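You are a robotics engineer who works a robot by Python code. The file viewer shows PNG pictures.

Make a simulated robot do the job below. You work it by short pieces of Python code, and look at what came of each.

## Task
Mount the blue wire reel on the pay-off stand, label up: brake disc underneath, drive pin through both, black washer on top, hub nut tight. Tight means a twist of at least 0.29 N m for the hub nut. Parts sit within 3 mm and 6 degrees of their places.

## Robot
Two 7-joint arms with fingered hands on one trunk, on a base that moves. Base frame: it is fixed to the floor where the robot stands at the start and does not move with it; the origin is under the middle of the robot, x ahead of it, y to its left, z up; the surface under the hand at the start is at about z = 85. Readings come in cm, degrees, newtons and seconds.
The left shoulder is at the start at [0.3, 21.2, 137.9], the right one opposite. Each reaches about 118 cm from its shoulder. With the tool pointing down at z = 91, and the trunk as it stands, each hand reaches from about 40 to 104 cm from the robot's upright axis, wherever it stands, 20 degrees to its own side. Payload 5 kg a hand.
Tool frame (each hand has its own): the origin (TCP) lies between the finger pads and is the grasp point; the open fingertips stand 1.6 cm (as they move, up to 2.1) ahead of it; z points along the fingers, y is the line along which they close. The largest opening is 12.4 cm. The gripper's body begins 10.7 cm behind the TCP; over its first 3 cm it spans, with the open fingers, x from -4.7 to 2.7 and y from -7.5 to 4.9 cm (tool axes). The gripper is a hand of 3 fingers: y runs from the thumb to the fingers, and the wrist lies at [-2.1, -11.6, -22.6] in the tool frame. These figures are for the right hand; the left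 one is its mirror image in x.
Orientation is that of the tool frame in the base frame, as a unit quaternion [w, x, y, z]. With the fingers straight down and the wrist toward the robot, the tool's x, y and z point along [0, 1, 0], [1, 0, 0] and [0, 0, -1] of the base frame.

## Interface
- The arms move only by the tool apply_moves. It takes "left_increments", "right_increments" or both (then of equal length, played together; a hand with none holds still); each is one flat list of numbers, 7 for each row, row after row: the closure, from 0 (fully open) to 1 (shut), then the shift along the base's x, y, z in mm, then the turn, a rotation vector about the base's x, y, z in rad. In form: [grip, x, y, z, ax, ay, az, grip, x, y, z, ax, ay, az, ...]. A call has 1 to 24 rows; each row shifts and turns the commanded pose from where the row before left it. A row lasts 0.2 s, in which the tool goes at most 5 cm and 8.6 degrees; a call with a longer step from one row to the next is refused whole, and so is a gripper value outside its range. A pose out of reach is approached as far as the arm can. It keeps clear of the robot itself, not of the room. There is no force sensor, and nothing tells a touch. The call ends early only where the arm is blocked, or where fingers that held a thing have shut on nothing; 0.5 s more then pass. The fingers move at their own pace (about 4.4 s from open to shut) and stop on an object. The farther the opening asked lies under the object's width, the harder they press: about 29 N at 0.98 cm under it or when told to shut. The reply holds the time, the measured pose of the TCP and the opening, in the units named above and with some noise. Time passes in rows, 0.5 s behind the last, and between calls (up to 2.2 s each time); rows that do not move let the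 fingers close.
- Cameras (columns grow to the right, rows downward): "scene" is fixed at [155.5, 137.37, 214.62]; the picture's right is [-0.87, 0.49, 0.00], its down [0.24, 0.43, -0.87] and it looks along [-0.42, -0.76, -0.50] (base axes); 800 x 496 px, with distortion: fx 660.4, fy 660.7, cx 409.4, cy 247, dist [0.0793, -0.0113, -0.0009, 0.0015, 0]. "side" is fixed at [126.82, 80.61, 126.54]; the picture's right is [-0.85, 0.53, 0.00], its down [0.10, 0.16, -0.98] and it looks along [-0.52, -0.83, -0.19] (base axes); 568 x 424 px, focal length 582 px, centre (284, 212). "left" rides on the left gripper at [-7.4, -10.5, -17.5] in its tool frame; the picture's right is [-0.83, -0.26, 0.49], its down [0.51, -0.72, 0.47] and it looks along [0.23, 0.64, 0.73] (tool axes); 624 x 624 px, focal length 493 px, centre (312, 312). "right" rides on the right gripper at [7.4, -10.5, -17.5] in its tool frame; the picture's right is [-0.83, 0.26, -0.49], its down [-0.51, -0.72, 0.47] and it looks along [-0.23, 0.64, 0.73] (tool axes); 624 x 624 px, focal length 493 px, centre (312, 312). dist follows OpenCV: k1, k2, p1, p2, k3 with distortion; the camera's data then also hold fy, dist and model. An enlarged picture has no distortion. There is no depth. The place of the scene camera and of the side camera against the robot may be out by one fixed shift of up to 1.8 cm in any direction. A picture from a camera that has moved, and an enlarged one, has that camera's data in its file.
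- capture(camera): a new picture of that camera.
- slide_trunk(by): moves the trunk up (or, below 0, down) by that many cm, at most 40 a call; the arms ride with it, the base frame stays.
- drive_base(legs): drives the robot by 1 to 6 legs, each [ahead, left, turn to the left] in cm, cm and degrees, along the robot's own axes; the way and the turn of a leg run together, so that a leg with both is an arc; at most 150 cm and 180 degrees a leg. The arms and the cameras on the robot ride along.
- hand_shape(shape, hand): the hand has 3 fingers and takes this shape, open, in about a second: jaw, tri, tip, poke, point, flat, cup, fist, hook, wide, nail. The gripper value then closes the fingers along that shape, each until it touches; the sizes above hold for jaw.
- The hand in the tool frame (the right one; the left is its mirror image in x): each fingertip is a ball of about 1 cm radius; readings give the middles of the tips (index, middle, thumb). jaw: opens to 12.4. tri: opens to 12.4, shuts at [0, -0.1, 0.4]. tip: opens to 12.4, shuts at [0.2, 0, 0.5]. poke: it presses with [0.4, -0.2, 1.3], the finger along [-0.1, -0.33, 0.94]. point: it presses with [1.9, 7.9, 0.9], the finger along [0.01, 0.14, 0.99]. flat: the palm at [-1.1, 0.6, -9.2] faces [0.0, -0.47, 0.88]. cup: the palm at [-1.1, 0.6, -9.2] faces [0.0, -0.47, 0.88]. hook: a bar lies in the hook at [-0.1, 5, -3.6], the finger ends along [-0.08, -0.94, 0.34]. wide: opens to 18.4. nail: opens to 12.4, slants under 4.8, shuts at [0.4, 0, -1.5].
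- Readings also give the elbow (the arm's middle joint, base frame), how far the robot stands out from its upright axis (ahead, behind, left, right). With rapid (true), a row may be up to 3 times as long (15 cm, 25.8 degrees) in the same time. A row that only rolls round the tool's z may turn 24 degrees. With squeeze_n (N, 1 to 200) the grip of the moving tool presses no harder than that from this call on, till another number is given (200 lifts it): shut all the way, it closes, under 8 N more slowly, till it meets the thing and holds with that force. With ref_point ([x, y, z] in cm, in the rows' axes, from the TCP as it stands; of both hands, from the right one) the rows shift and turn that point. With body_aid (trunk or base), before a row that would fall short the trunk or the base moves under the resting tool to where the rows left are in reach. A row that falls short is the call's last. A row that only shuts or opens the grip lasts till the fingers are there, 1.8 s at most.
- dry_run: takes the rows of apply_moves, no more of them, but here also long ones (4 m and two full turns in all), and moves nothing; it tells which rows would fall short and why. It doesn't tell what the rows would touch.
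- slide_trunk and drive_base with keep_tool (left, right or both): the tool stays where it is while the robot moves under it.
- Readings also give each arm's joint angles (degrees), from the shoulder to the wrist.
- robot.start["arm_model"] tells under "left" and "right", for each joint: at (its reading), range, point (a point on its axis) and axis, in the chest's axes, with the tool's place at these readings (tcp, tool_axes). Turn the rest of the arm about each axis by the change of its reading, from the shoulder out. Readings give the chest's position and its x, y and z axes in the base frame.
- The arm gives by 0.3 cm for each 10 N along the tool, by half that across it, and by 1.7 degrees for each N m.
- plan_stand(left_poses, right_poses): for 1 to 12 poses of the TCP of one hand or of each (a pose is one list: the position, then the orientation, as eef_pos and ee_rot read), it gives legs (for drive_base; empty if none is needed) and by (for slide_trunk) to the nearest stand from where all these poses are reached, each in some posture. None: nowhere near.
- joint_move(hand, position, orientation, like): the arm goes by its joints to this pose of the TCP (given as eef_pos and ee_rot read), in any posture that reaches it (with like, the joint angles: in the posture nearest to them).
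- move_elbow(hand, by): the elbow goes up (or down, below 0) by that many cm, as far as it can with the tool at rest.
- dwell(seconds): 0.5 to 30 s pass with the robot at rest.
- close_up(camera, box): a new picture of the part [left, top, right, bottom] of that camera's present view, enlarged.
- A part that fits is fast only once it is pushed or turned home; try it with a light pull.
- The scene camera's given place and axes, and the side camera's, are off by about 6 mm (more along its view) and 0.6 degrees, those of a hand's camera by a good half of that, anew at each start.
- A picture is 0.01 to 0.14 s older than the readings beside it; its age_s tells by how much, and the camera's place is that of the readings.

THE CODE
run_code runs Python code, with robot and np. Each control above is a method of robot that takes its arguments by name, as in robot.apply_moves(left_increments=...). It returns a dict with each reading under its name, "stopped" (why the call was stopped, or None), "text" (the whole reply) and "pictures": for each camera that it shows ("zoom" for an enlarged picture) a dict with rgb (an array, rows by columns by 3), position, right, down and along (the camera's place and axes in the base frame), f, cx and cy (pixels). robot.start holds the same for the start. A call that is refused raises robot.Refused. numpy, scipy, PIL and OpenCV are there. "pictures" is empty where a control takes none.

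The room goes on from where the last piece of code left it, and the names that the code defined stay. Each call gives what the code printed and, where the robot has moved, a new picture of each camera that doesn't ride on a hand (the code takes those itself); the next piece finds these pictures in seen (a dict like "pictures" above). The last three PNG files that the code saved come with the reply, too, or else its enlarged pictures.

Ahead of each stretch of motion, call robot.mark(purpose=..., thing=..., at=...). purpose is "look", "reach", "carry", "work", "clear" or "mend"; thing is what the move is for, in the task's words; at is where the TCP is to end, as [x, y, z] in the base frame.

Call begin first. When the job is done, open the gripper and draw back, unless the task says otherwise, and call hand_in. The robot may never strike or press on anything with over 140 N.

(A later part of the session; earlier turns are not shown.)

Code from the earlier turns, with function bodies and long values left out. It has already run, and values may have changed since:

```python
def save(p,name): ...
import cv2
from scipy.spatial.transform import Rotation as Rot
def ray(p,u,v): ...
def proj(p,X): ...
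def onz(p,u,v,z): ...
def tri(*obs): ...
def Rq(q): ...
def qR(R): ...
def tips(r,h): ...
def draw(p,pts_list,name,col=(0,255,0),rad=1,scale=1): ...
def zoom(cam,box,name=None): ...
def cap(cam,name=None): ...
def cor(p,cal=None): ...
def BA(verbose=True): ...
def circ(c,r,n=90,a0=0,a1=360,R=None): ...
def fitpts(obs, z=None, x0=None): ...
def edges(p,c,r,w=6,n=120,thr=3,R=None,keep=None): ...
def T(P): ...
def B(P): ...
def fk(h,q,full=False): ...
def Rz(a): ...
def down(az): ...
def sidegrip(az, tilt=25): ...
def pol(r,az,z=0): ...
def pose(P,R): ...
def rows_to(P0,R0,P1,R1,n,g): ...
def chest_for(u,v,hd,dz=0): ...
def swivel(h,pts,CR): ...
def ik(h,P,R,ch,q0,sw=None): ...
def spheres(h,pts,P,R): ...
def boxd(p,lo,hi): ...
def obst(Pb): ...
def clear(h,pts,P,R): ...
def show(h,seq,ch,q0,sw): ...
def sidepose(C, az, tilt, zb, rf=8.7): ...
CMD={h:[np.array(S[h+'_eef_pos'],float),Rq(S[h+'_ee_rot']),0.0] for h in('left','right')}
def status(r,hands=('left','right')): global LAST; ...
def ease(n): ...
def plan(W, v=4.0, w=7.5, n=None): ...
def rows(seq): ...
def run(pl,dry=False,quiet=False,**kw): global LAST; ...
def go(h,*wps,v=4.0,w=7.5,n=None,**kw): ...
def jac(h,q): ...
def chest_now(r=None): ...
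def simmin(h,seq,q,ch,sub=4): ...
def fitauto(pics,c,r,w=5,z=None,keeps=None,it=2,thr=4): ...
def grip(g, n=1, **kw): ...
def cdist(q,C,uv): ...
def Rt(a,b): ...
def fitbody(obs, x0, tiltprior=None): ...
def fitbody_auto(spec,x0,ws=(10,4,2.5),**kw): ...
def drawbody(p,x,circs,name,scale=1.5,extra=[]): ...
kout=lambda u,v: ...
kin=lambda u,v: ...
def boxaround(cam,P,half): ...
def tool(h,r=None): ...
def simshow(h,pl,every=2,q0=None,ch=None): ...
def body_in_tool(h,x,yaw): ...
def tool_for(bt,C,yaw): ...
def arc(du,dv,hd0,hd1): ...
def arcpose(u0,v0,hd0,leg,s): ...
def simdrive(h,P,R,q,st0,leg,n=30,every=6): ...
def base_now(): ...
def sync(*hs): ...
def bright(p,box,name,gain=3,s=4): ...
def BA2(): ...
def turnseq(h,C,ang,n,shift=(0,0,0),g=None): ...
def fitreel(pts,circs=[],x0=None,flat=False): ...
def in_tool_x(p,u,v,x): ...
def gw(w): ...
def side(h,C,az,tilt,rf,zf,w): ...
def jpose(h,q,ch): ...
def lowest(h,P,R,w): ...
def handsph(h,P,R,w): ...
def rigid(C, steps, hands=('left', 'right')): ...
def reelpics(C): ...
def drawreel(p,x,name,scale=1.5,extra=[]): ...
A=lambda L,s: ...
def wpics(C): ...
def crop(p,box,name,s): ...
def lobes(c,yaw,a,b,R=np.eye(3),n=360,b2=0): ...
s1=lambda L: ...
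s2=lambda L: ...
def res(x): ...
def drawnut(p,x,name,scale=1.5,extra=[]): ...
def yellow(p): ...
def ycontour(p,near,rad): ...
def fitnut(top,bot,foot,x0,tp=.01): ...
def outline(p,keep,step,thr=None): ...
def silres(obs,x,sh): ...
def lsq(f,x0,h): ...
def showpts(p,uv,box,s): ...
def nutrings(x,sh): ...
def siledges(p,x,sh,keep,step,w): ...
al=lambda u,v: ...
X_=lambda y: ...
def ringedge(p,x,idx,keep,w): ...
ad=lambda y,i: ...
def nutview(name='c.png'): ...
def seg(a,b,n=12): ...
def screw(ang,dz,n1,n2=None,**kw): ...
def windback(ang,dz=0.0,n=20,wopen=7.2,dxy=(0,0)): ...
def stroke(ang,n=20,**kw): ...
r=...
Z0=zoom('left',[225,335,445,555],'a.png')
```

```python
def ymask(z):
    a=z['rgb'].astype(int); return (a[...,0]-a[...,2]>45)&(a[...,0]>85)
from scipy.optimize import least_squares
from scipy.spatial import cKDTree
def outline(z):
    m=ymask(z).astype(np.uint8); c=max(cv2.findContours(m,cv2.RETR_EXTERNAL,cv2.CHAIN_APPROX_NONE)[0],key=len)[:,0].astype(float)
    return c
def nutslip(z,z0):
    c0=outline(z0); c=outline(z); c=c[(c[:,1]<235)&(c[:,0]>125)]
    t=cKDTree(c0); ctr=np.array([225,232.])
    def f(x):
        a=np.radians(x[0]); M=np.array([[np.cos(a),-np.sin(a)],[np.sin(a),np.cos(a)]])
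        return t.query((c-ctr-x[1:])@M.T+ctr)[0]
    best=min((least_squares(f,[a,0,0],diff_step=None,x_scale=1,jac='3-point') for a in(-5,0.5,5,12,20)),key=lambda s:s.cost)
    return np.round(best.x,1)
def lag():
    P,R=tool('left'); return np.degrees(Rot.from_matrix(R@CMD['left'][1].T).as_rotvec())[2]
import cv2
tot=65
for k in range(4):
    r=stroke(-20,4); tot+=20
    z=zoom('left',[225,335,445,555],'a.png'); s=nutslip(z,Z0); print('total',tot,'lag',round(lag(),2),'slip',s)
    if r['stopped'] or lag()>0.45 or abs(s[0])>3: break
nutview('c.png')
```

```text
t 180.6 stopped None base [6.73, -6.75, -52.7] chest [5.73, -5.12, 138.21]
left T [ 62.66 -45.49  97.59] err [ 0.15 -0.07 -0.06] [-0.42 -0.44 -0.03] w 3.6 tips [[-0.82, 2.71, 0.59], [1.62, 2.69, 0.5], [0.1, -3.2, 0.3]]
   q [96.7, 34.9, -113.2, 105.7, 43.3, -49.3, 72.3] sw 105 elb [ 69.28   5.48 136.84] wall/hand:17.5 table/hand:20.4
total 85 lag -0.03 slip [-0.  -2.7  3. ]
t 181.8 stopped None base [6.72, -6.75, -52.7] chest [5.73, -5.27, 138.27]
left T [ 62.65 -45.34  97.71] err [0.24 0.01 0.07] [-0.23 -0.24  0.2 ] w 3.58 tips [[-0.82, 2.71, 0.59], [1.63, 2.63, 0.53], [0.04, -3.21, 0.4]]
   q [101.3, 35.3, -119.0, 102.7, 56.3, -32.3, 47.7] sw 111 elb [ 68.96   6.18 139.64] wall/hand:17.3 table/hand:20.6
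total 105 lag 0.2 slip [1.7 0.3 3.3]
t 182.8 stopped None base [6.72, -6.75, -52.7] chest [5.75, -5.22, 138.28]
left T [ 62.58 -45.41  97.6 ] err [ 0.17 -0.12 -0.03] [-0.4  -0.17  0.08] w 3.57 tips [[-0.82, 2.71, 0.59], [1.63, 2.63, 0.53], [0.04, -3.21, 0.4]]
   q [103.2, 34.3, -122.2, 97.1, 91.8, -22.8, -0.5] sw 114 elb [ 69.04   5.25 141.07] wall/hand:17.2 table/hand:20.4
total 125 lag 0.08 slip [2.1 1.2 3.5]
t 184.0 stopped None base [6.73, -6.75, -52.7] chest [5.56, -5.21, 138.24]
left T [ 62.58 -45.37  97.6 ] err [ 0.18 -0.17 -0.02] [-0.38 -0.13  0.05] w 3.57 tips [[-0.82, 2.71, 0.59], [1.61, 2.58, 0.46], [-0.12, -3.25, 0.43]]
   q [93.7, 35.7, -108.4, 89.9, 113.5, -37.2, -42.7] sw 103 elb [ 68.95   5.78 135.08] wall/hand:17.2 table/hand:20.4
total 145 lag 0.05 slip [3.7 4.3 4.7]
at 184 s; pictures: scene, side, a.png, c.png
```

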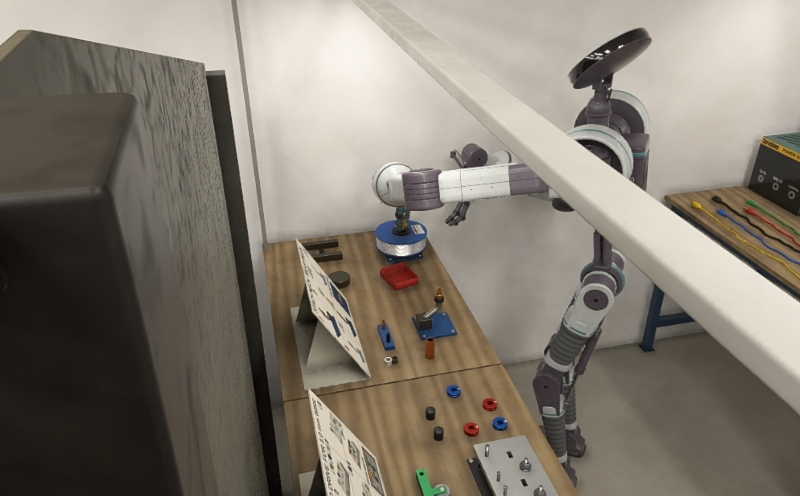

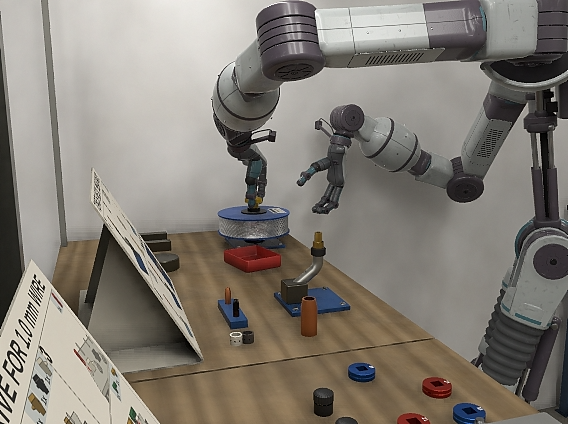

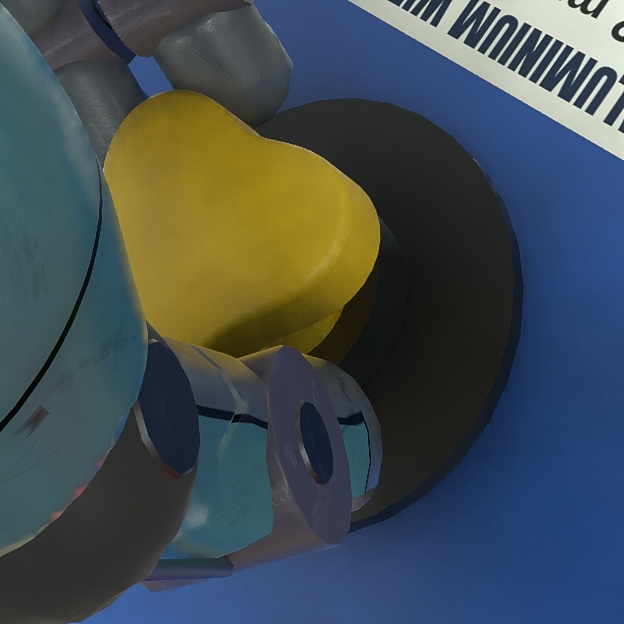

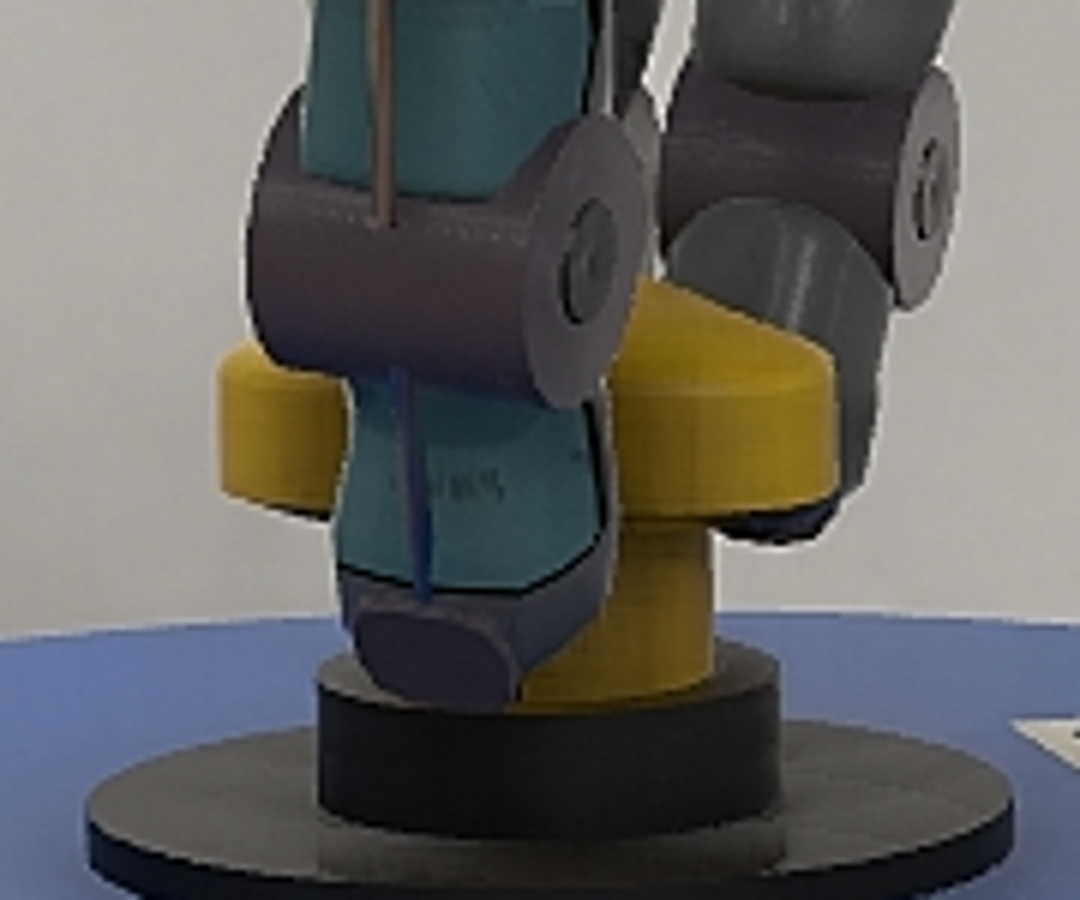

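```python
r=stroke(-15,3); tot+=15
z=zoom('left',[225,335,445,555],'a.png'); s=nutslip(z,Z0); print('total',tot,'lag',round(lag(),2),'slip',s)
nutview('c.png')
```

```text
t 185.0 stopped None base [6.73, -6.75, -52.7] chest [5.69, -5.29, 138.25]
left T [ 62.49 -45.34  97.71] err [ 0.08 -0.19  0.1 ] [-0.1  -0.06  0.29] w 3.61 tips [[-0.82, 2.71, 0.59], [1.6, 2.48, 0.39], [-0.12, -3.25, 0.43]]
   q [90.4, 33.8, -102.7, 84.1, 120.7, -49.1, -62.2] sw 99 elb [ 68.77   4.41 132.56] wall/hand:17.3 table/hand:20.5
total 160 lag 0.29 slip [4.2 6.6 3.8]
at 185 s; pictures: scene, side, a.png, c.png
```

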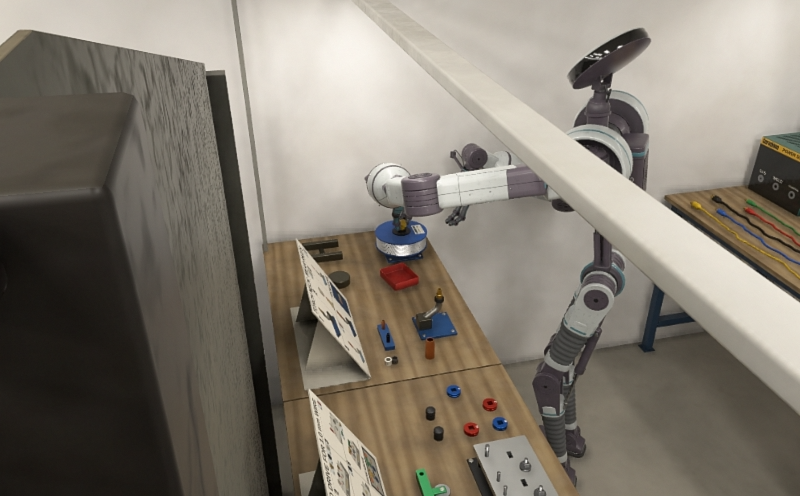

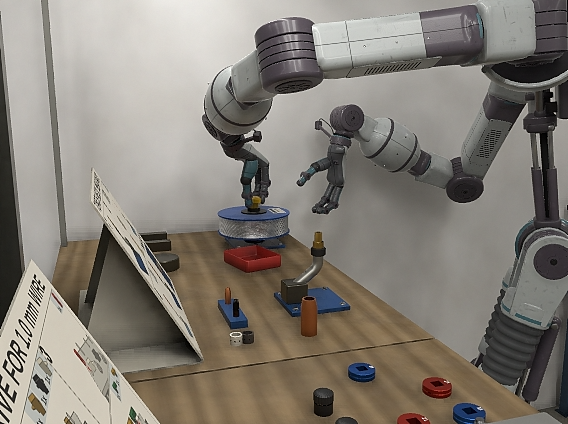

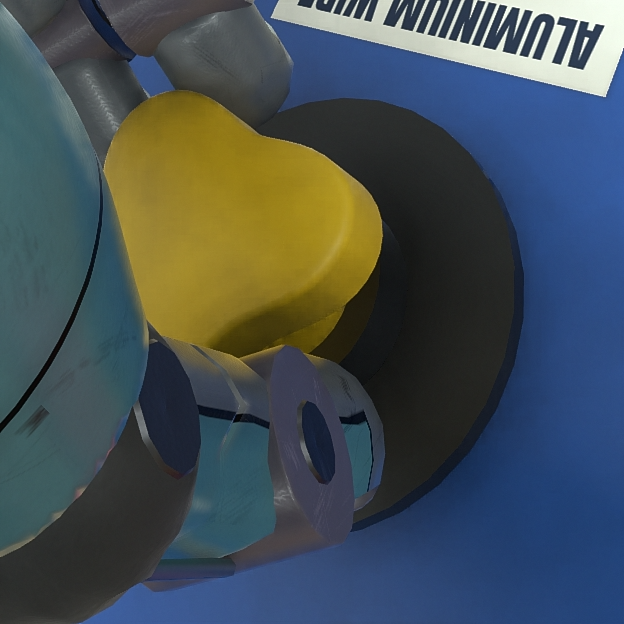

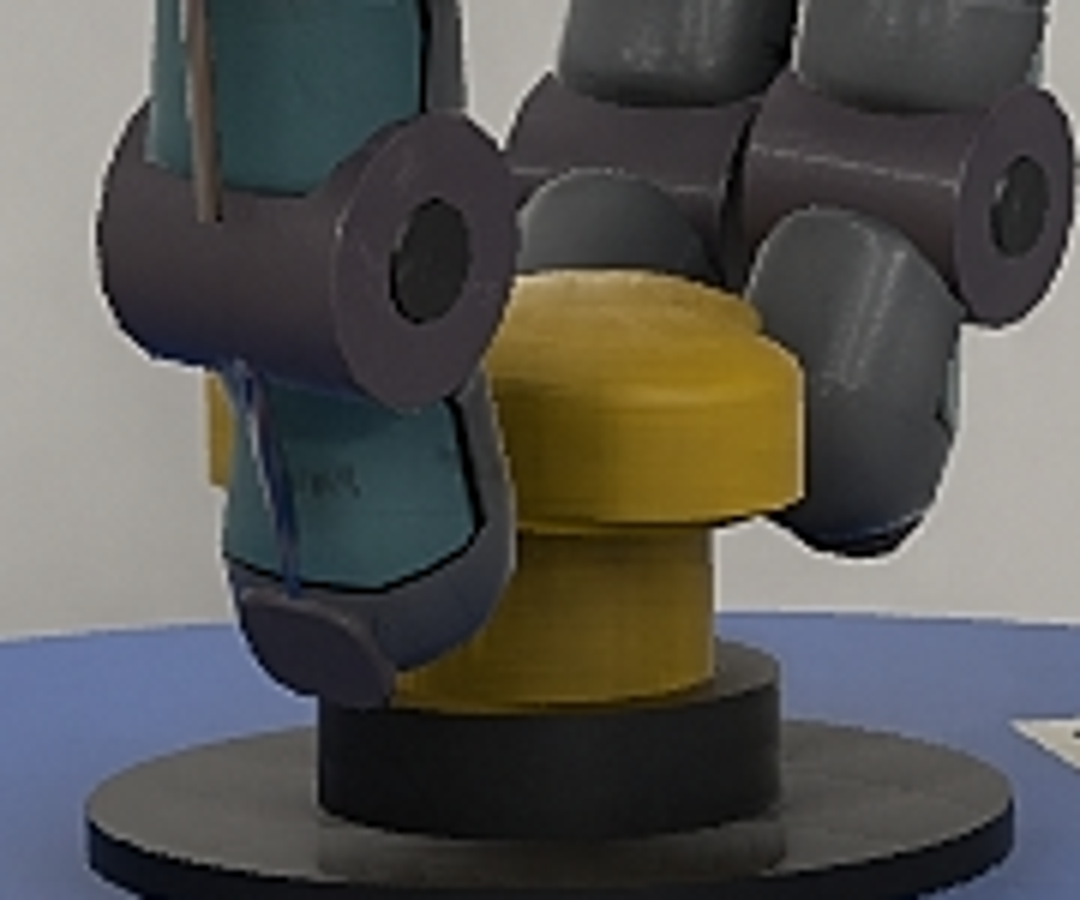

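```python
s0=s[0]
for k in range(4):
    r=stroke(-20,4); tot+=20
    z=zoom('left',[225,335,445,555],'a.png'); s=nutslip(z,Z0); print('total',tot,'lag',round(lag(),2),'slip',s)
    if r['stopped'] or lag()>0.7 or s[0]-s0>2.5: break
    s0=s[0]
nutview('c.png')
```

```text
t 186.3 stopped None base [6.72, -6.75, -52.7] chest [5.67, -5.19, 138.15]
left T [ 62.53 -45.3   97.71] err [ 0.07 -0.23  0.11] [-0.53 -0.16  0.66] w 3.63 tips [[-0.82, 2.71, 0.59], [1.6, 2.48, 0.39], [-0.14, -3.36, 0.35]]
   q [88.6, 29.3, -99.8, 75.9, 125.7, -63.9, -82.9] sw 97 elb [ 67.62   0.69 131.72] wall/hand:17.7 table/hand:20.5
total 180 lag 0.66 slip [ 7.5 10.7  2.4]
at 186 s; pictures: scene, side, a.png, c.png
```

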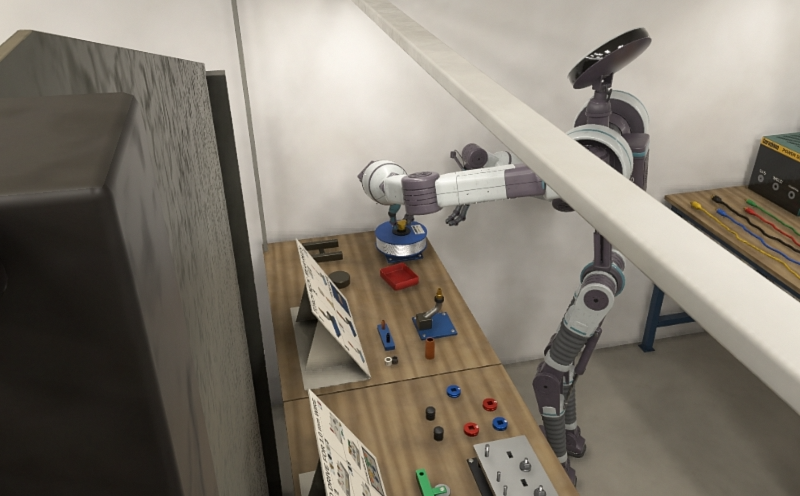

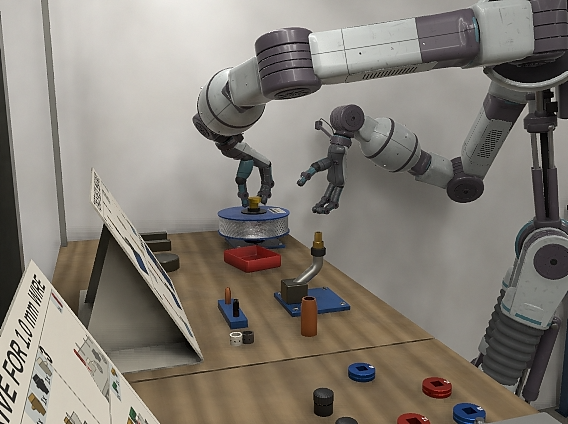

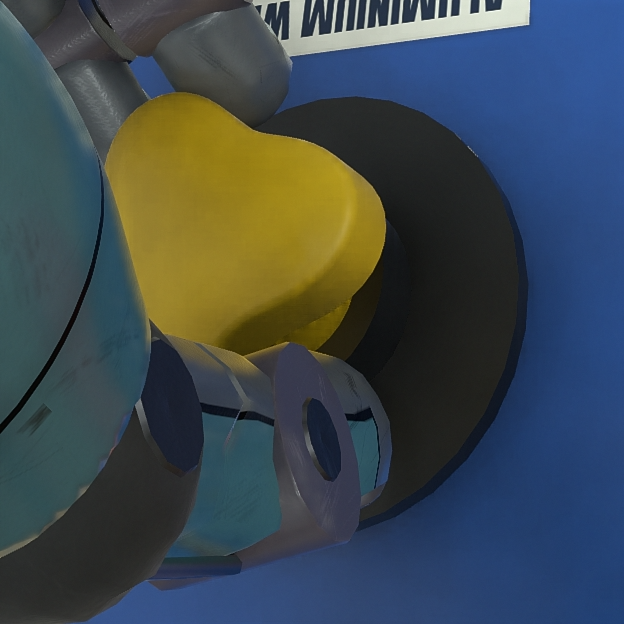

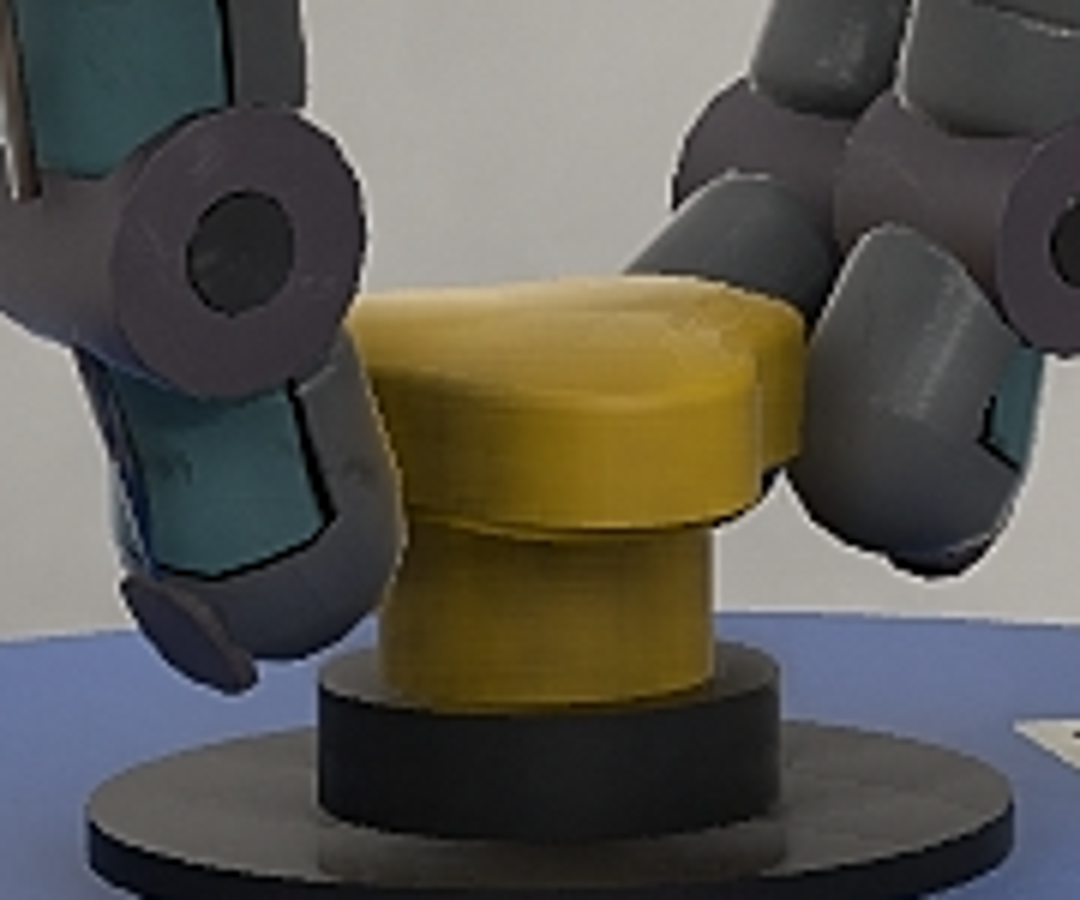

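```python
r=stroke(-12,4,squeeze_n=30); tot+=12
z=zoom('left',[225,335,445,555],'a.png'); s=nutslip(z,Z0); print('total',tot,'lag',round(lag(),2),'slip',s)
nutview('c.png')
c=robot.capture(camera='left'); print([k for k in c], c['text'][:300])
```

```text
t 187.4 stopped None base [6.73, -6.75, -52.7] chest [5.71, -5.15, 138.15]
left T [ 62.58 -45.09  97.58] err [ 0.13 -0.07 -0.02] [-0.58  0.22  0.73] w 3.43 tips [[-1.04, 2.63, 0.47], [1.6, 2.48, 0.39], [-0.29, -3.25, 0.4]]
   q [87.6, 26.3, -98.2, 71.1, 126.0, -73.0, -93.1] sw 96 elb [ 66.92  -1.57 130.58] wall/wrist:17.7 table/hand:20.4
total 192 lag 0.73 slip [14.3  5.3 -0. ]
['stopped', 'text', 'taken', 'pictures'] taken
at 187 s; pictures: scene, side, a.png, c.png
```

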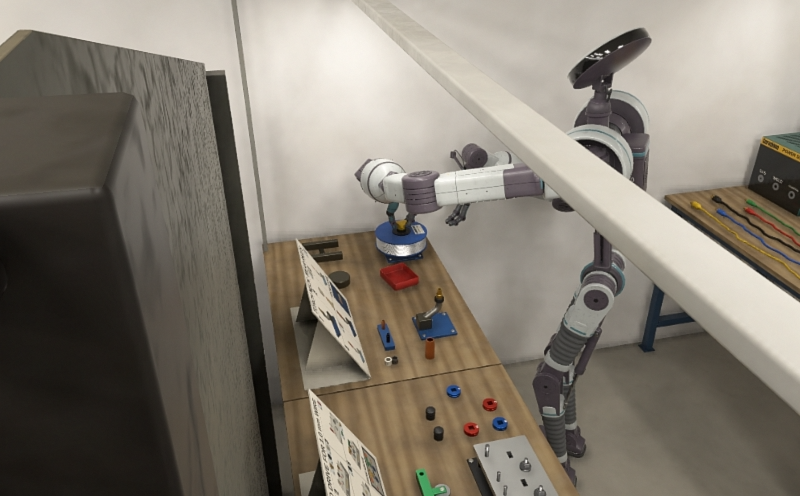

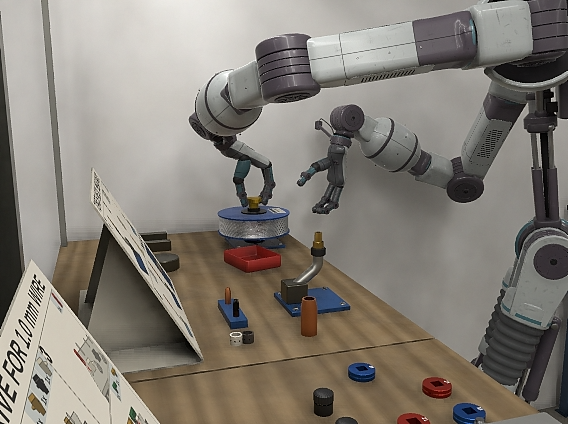

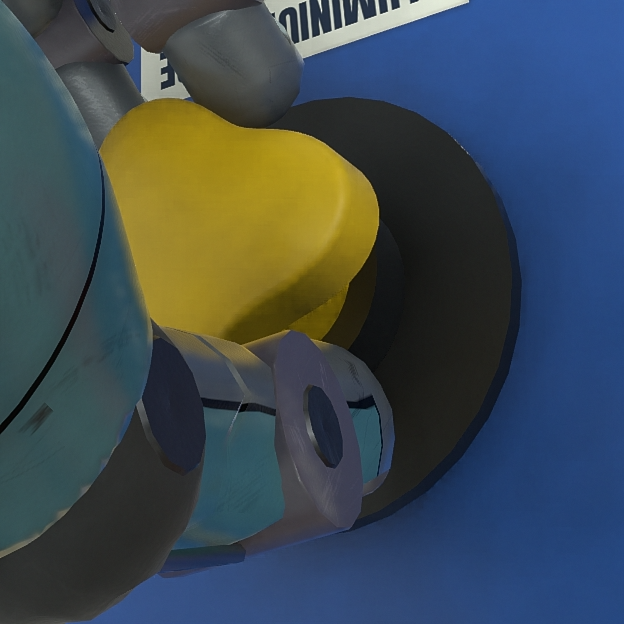

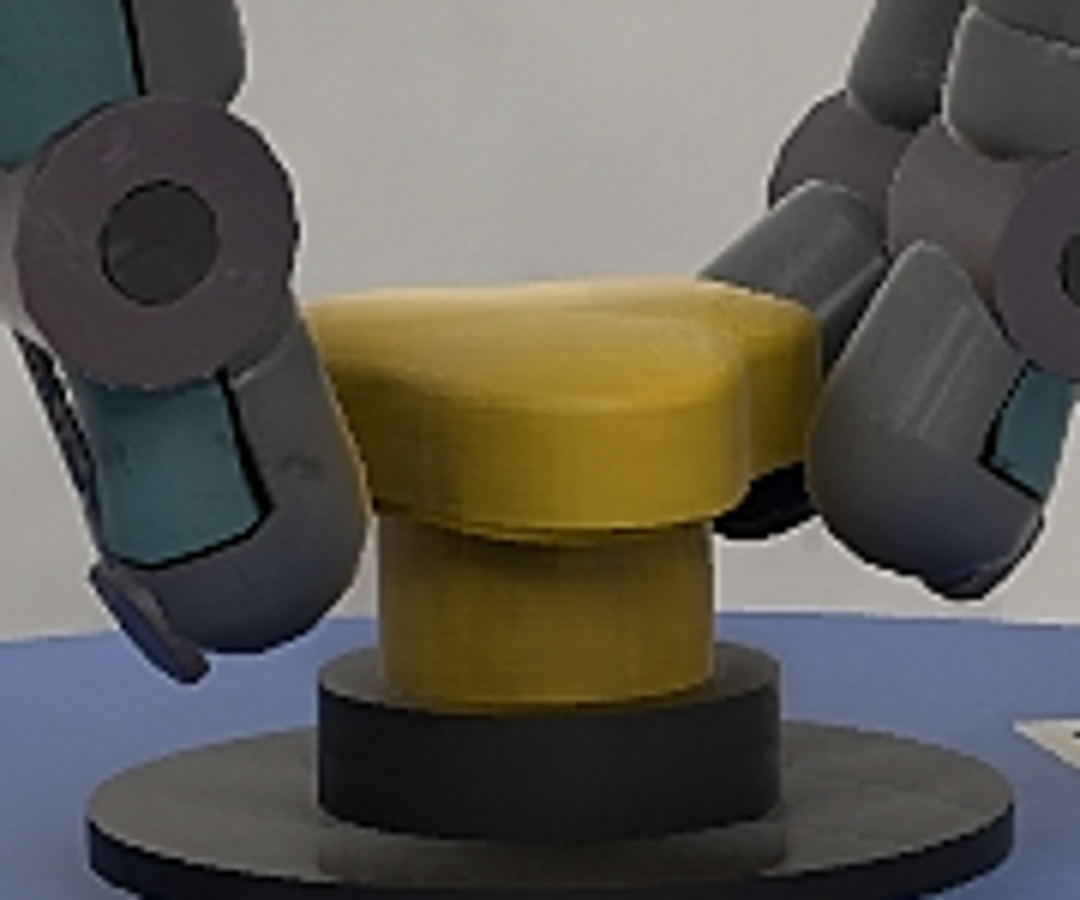

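```python
r=stroke(-12,4); tot+=12
z=zoom('left',[225,335,445,555],'a.png'); s=nutslip(z,Z0); print('total',tot,'lag',round(lag(),2),'slip',s)
nutview('c.png')
```

```text
t 188.6 stopped None base [6.73, -6.75, -52.7] chest [5.8, -5.1, 138.21]
left T [ 62.73 -45.07  97.56] err [ 0.23 -0.11 -0.03] [-0.36  0.35  0.87] w 3.43 tips [[-1.02, 2.45, 0.47], [1.6, 2.48, 0.39], [-0.29, -3.25, 0.4]]
   q [87.9, 22.9, -98.4, 66.6, 126.0, -81.4, -103.1] sw 96 elb [ 65.77  -4.32 130.66] wall/wrist:15.2 table/hand:20.4
total 204 lag 0.87 slip [16.3  3.9  0.3]
at 189 s; pictures: scene, side, a.png, c.png
```

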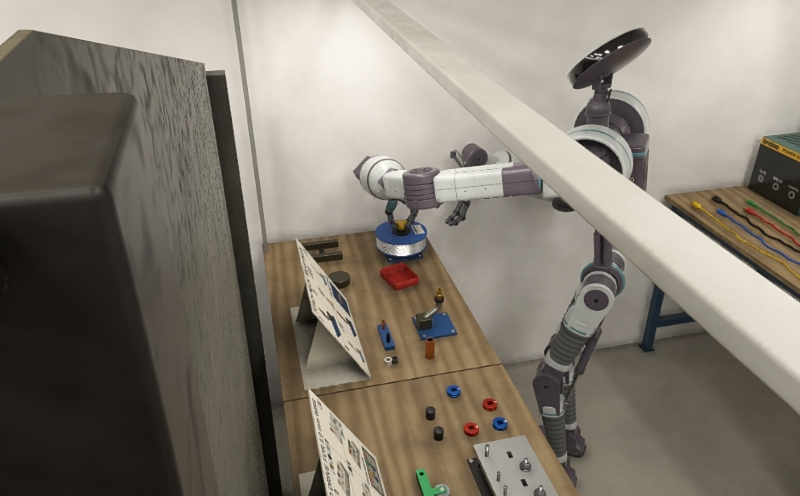

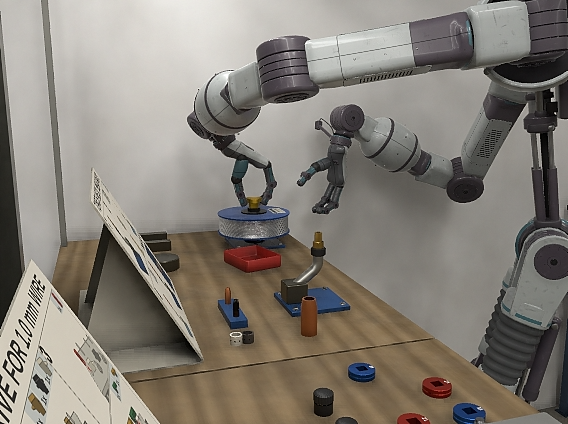

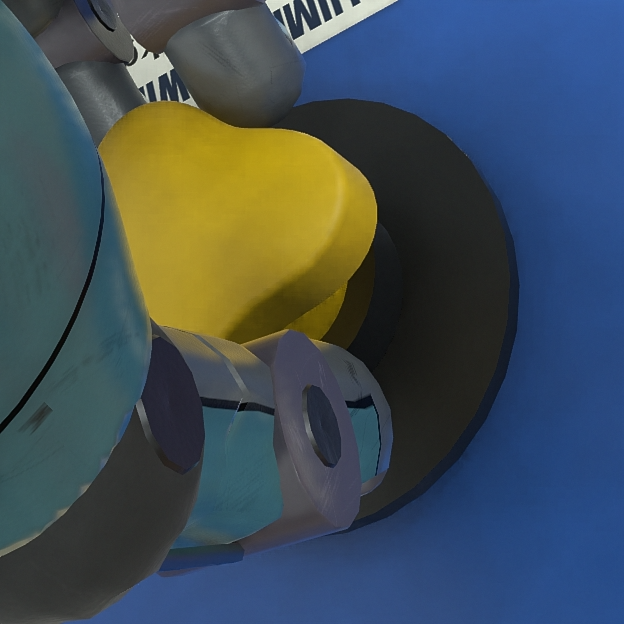

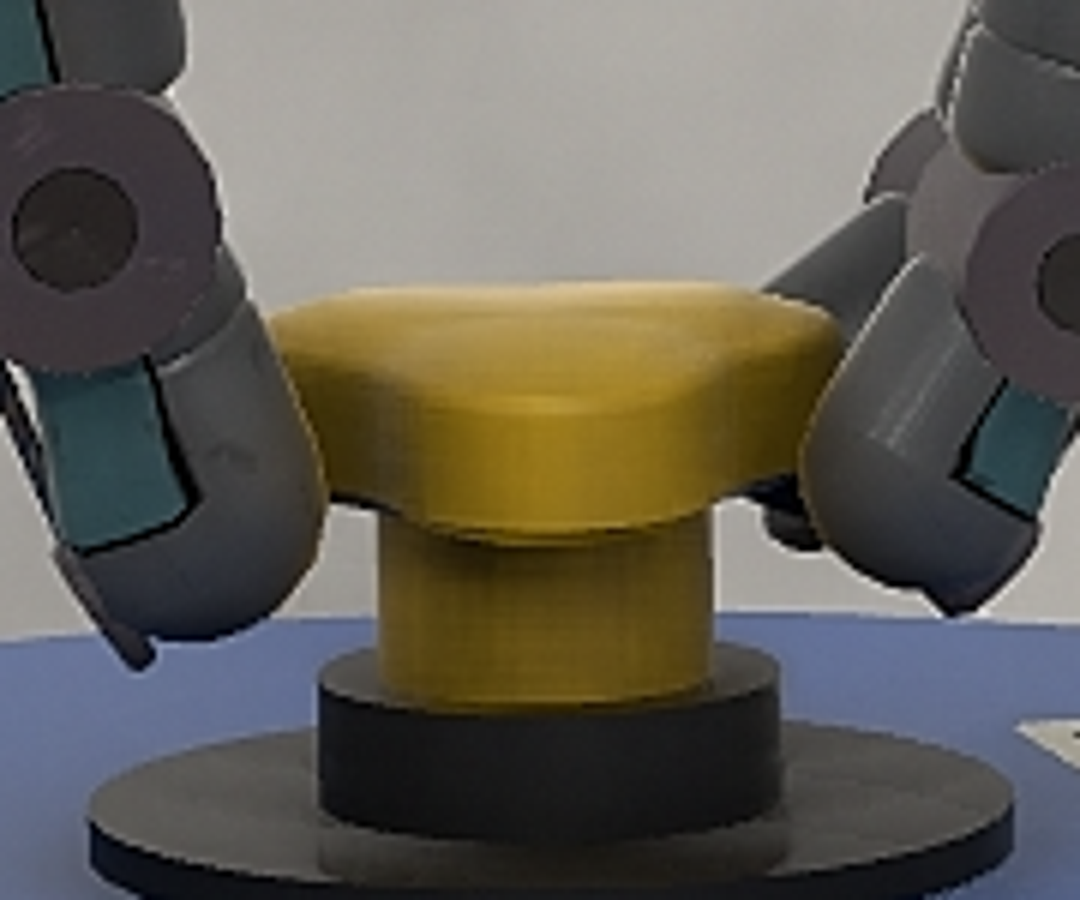

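```python
r=stroke(-14,4); tot+=14
z=zoom('left',[225,335,445,555],'a.png'); s=nutslip(z,Z0); print('total',tot,'lag',round(lag(),2),'slip',s)
nutview('c.png')
```

```text
t 189.7 stopped None base [6.72, -6.75, -52.7] chest [5.82, -5.15, 138.18]
left T [ 62.65 -44.98  97.47] err [ 0.11 -0.02 -0.12] [-0.42  0.28  1.48] w 3.45 tips [[-0.91, 2.71, 0.5], [1.6, 2.48, 0.39], [-0.24, -3.07, 0.37]]
   q [88.4, 19.3, -99.1, 62.3, 124.8, -89.5, -114.3] sw 96 elb [ 65.19  -7.23 130.67] wall/wrist:12.5 tray/hand:20.3
total 218 lag 1.48 slip [22.1  5.7 -1.9]
at 190 s; pictures: scene, side, a.png, c.png
```

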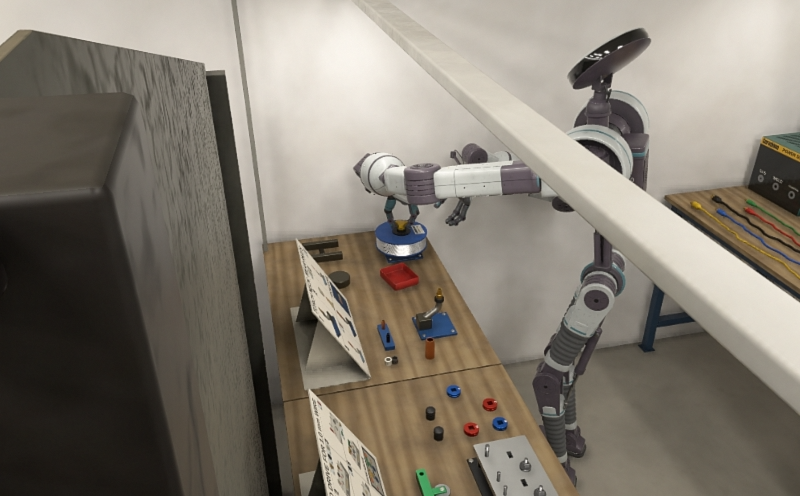

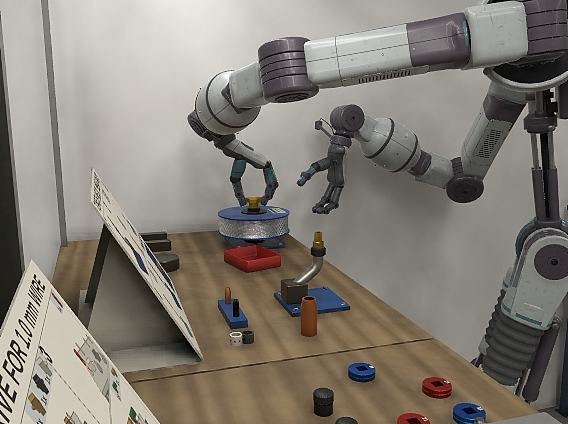

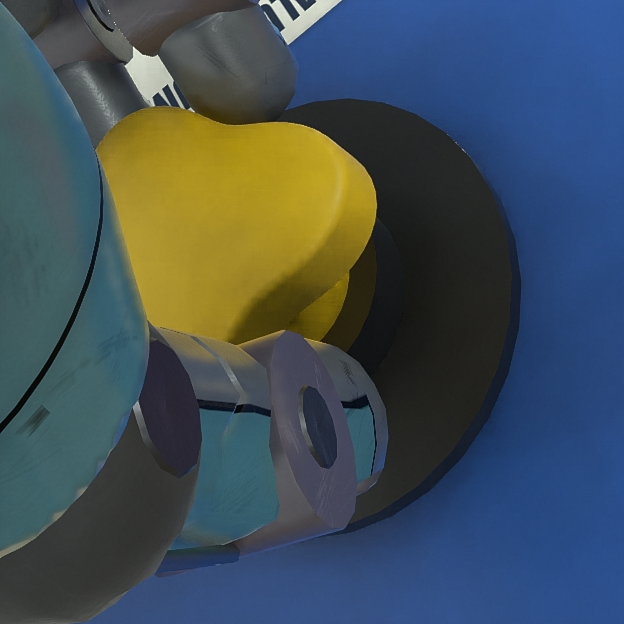

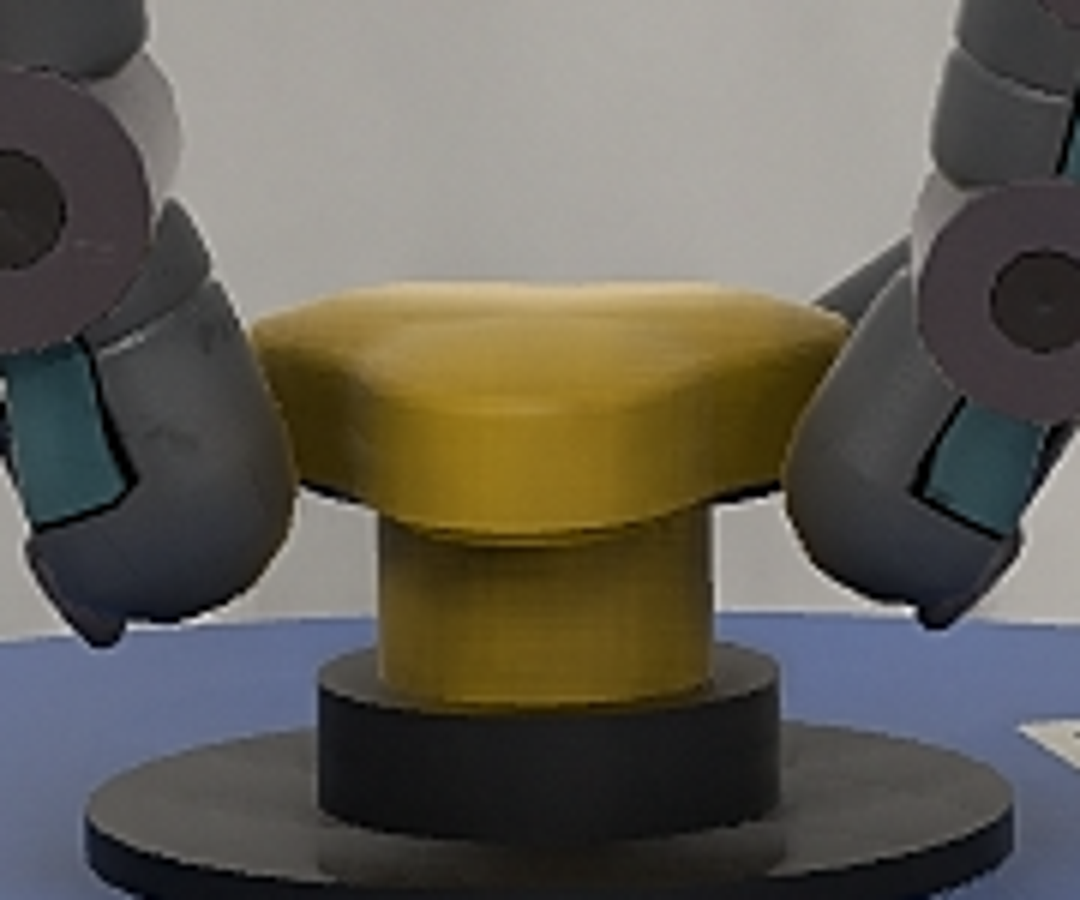

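```python
P0,R0,g0=CMD['left']
robot.mark(purpose='clear',thing='hub nut',at=[float(x) for x in tool('left')[0]])
r=grip({'left':gw(7.5)})
print('lag',lag())
nutview('c.png'); z=zoom('left',[225,335,445,555],'a.png')
```

```text
t 191.4 stopped None base [6.72, -6.75, -52.7] chest [5.85, -5.29, 138.17]
left T [ 62.66 -45.13  97.53] err [ 0.08 -0.17 -0.06] [-0.24 -0.27 -0.11] w 7.67 tips [[-0.79, 4.74, 0.44], [1.44, 4.82, 0.53], [0.02, -4.94, 0.38]]
   q [88.5, 18.7, -99.3, 62.1, 124.1, -90.3, -115.0] sw 97 elb [ 65.17  -7.67 130.46] wall/wrist:11.8 table/hand:20.4
lag -0.11497593293233292
at 191 s; pictures: scene, side, c.png, a.png
```

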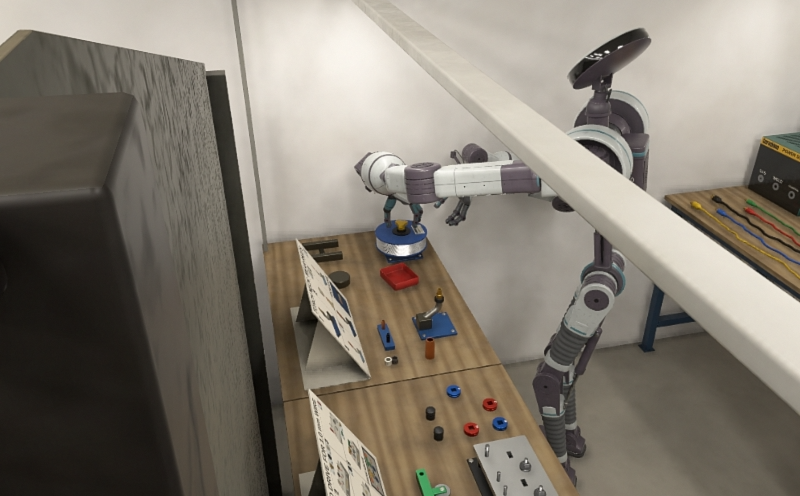

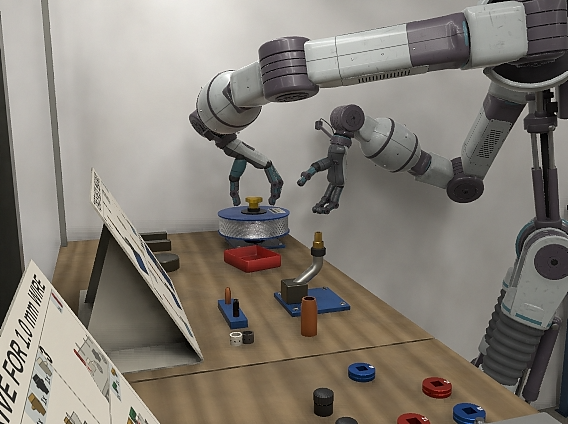

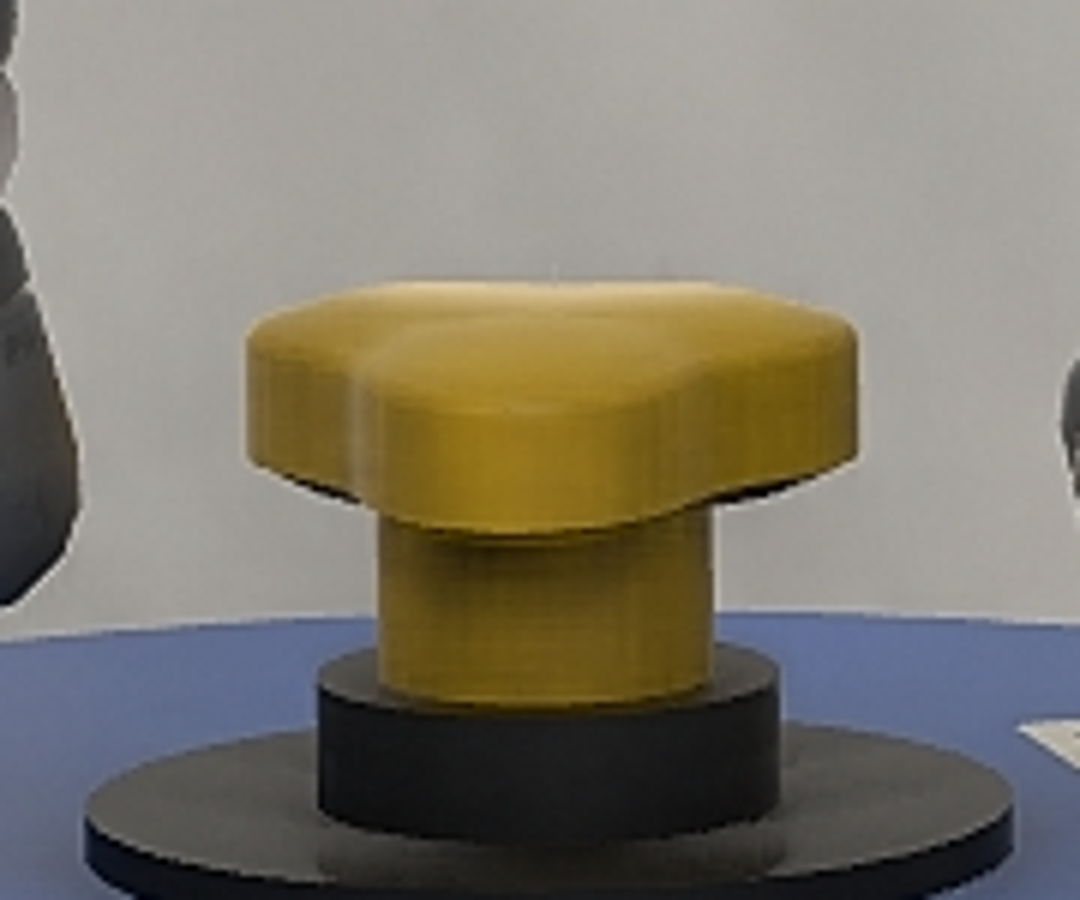

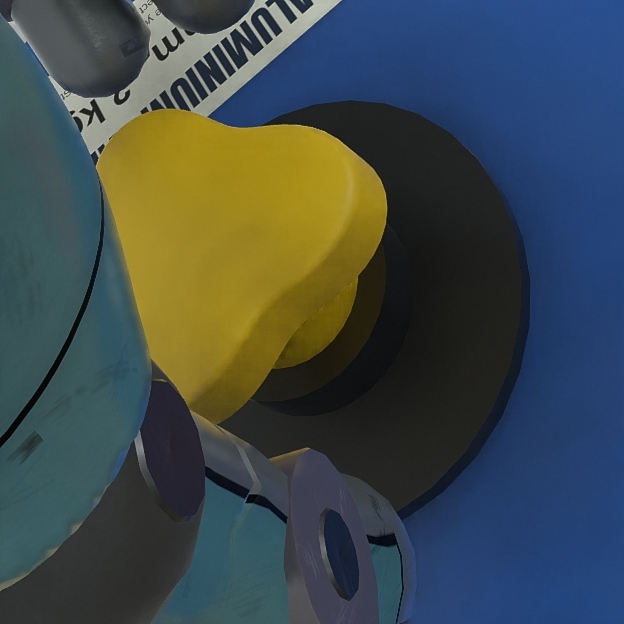

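```python
sync('right')
P0,R0,g0=CMD['left']; P1,R1,g1=CMD['right']
dB=lambda d: B(np.array(d,float))-B(np.zeros(3))
PL=plan({'left':[(P0+[0,0,6],R0,gw(10)),(P0+dB([0,12,16]),R0,gw(10))],
         'right':[(P1+dB([-3,1,1.5]),R1,g1),(P1+dB([-8,4,5]),R1,g1)]},v=3.5)
run(PL,dry=True)
simshow('left',PL,2); simshow('right',PL,2);
```

```text
8 rows: every row is in reach
left fingertips at the last pose, as now bent (base frame): [[48.7, -44.6, 113.2], [47.5, -46.6, 113.2], [56.9, -49.7, 113.1]]
right fingertips at the last pose, as now bent (base frame): [[20.9, -55.5, 97.2], [20.8, -53.1, 97.1], [26.7, -54.4, 105.9]]
1 [ 63. -45. 102.] [  91.   20.  -98.   65.  126.  -92. -112.] sw 96 [ 66.  -7. 133.] wall/wrist:11.9 tray/hand:24.0
3 [ 63. -44. 107.] [  94.   23.  -97.   69.  127.  -94. -109.] sw 96 [ 67.  -5. 136.] wall/wrist:13.3 tray/hand:28.7
5 [ 63. -38. 112.] [  98.   31.  -96.   80.  129.  -94. -106.] sw 95 [ 69.   2. 138.] wall/wrist:19.2 torch/elbow:31.3
7 [ 63. -33. 114.] [  99.   37.  -96.   87.  129.  -95. -104.] sw 95 [ 69.   6. 139.] wall/wrist:23.9 torch/elbow:32.2
1 [ 42. -50.  98.] [  22.   33.  -20.  124.   47. -104.  166.] sw 38 [ -9. -50.  99.] wall/cam:4.2 table/hand:21.6
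3 [ 39. -49.  99.] [  20.   34.  -18.  129.   49. -105.  168.] sw 39 [-11. -50. 100.] wall/cam:5.5 table/hand:24.8
5 [ 37. -48. 101.] [  18.   35.  -16.  133.   51. -107.  169.] sw 40 [-13. -50. 100.] wall/cam:6.8 table/hand:27.5
7 [ 36. -47. 102.] [  18.   36.  -15.  135.   51. -108.  171.] sw 40 [-13. -50. 100.] wall/cam:7.6 table/hand:28.7
at 191 s; pictures: scene, side
```

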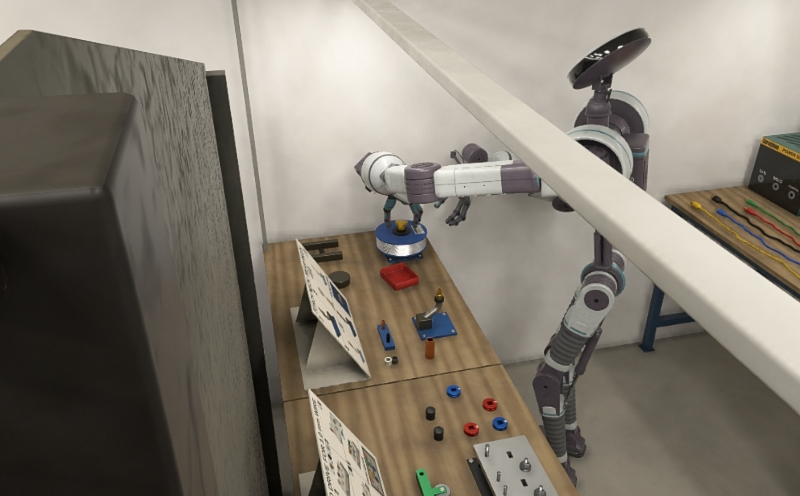

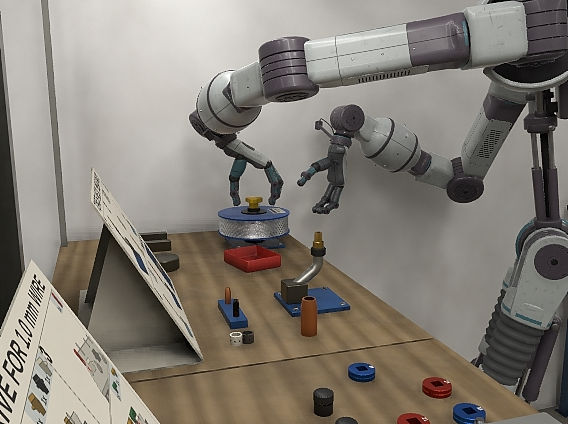

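```python
PL=plan({'left':[(P0+[0,0,6],R0,gw(10)),(P0+dB([0,12,16]),R0,gw(10))],
         'right':[(P1+dB([-2,1,1]),R1,g1),(P1+dB([-6,3,3]),R1,g1)]},v=3.5)
robot.mark(purpose='clear',thing='hub nut',at=[float(x) for x in PL['left'][-1][0]])
r=run(PL)
zoom('side',[200,180,310,262],'c.png'); zoom('scene',[360,205,440,270],'b.png'); _=cap('right','a.png')
```

```text
t 194.1 stopped None base [6.72, -6.75, -52.7] chest [5.81, -5.25, 138.21]
left T [ 62.61 -33.09 113.5 ] err [ 0.05 -0.11 -0.09] [-0.08 -0.31 -0.12] w 10.24 tips [[-0.77, 6.04, 0.48], [1.49, 6.05, 0.46], [0.02, -6.1, 0.45]]
   q [99.3, 36.4, -96.8, 86.7, 129.4, -94.3, -105.0] sw 95 elb [ 68.92   6.18 139.58] wall/wrist:23.8 torch/elbow:32.6
right T [ 38.07 -47.92  99.78] err [-0.08  0.2   0.07] [-0.  0.  0.] w 8.31 tips [[0.76, 5.15, 0.45], [-1.59, 5.15, 0.54], [-0.05, -5.31, 0.26]]
   q [18.7, 34.4, -17.5, 131.4, 49.2, -106.2, 168.8] sw 39 elb [-11.92 -49.19  99.29] wall/cam:6.8 table/hand:26.0
at 194 s; pictures: scene, side, c.png, b.png, a.png
```

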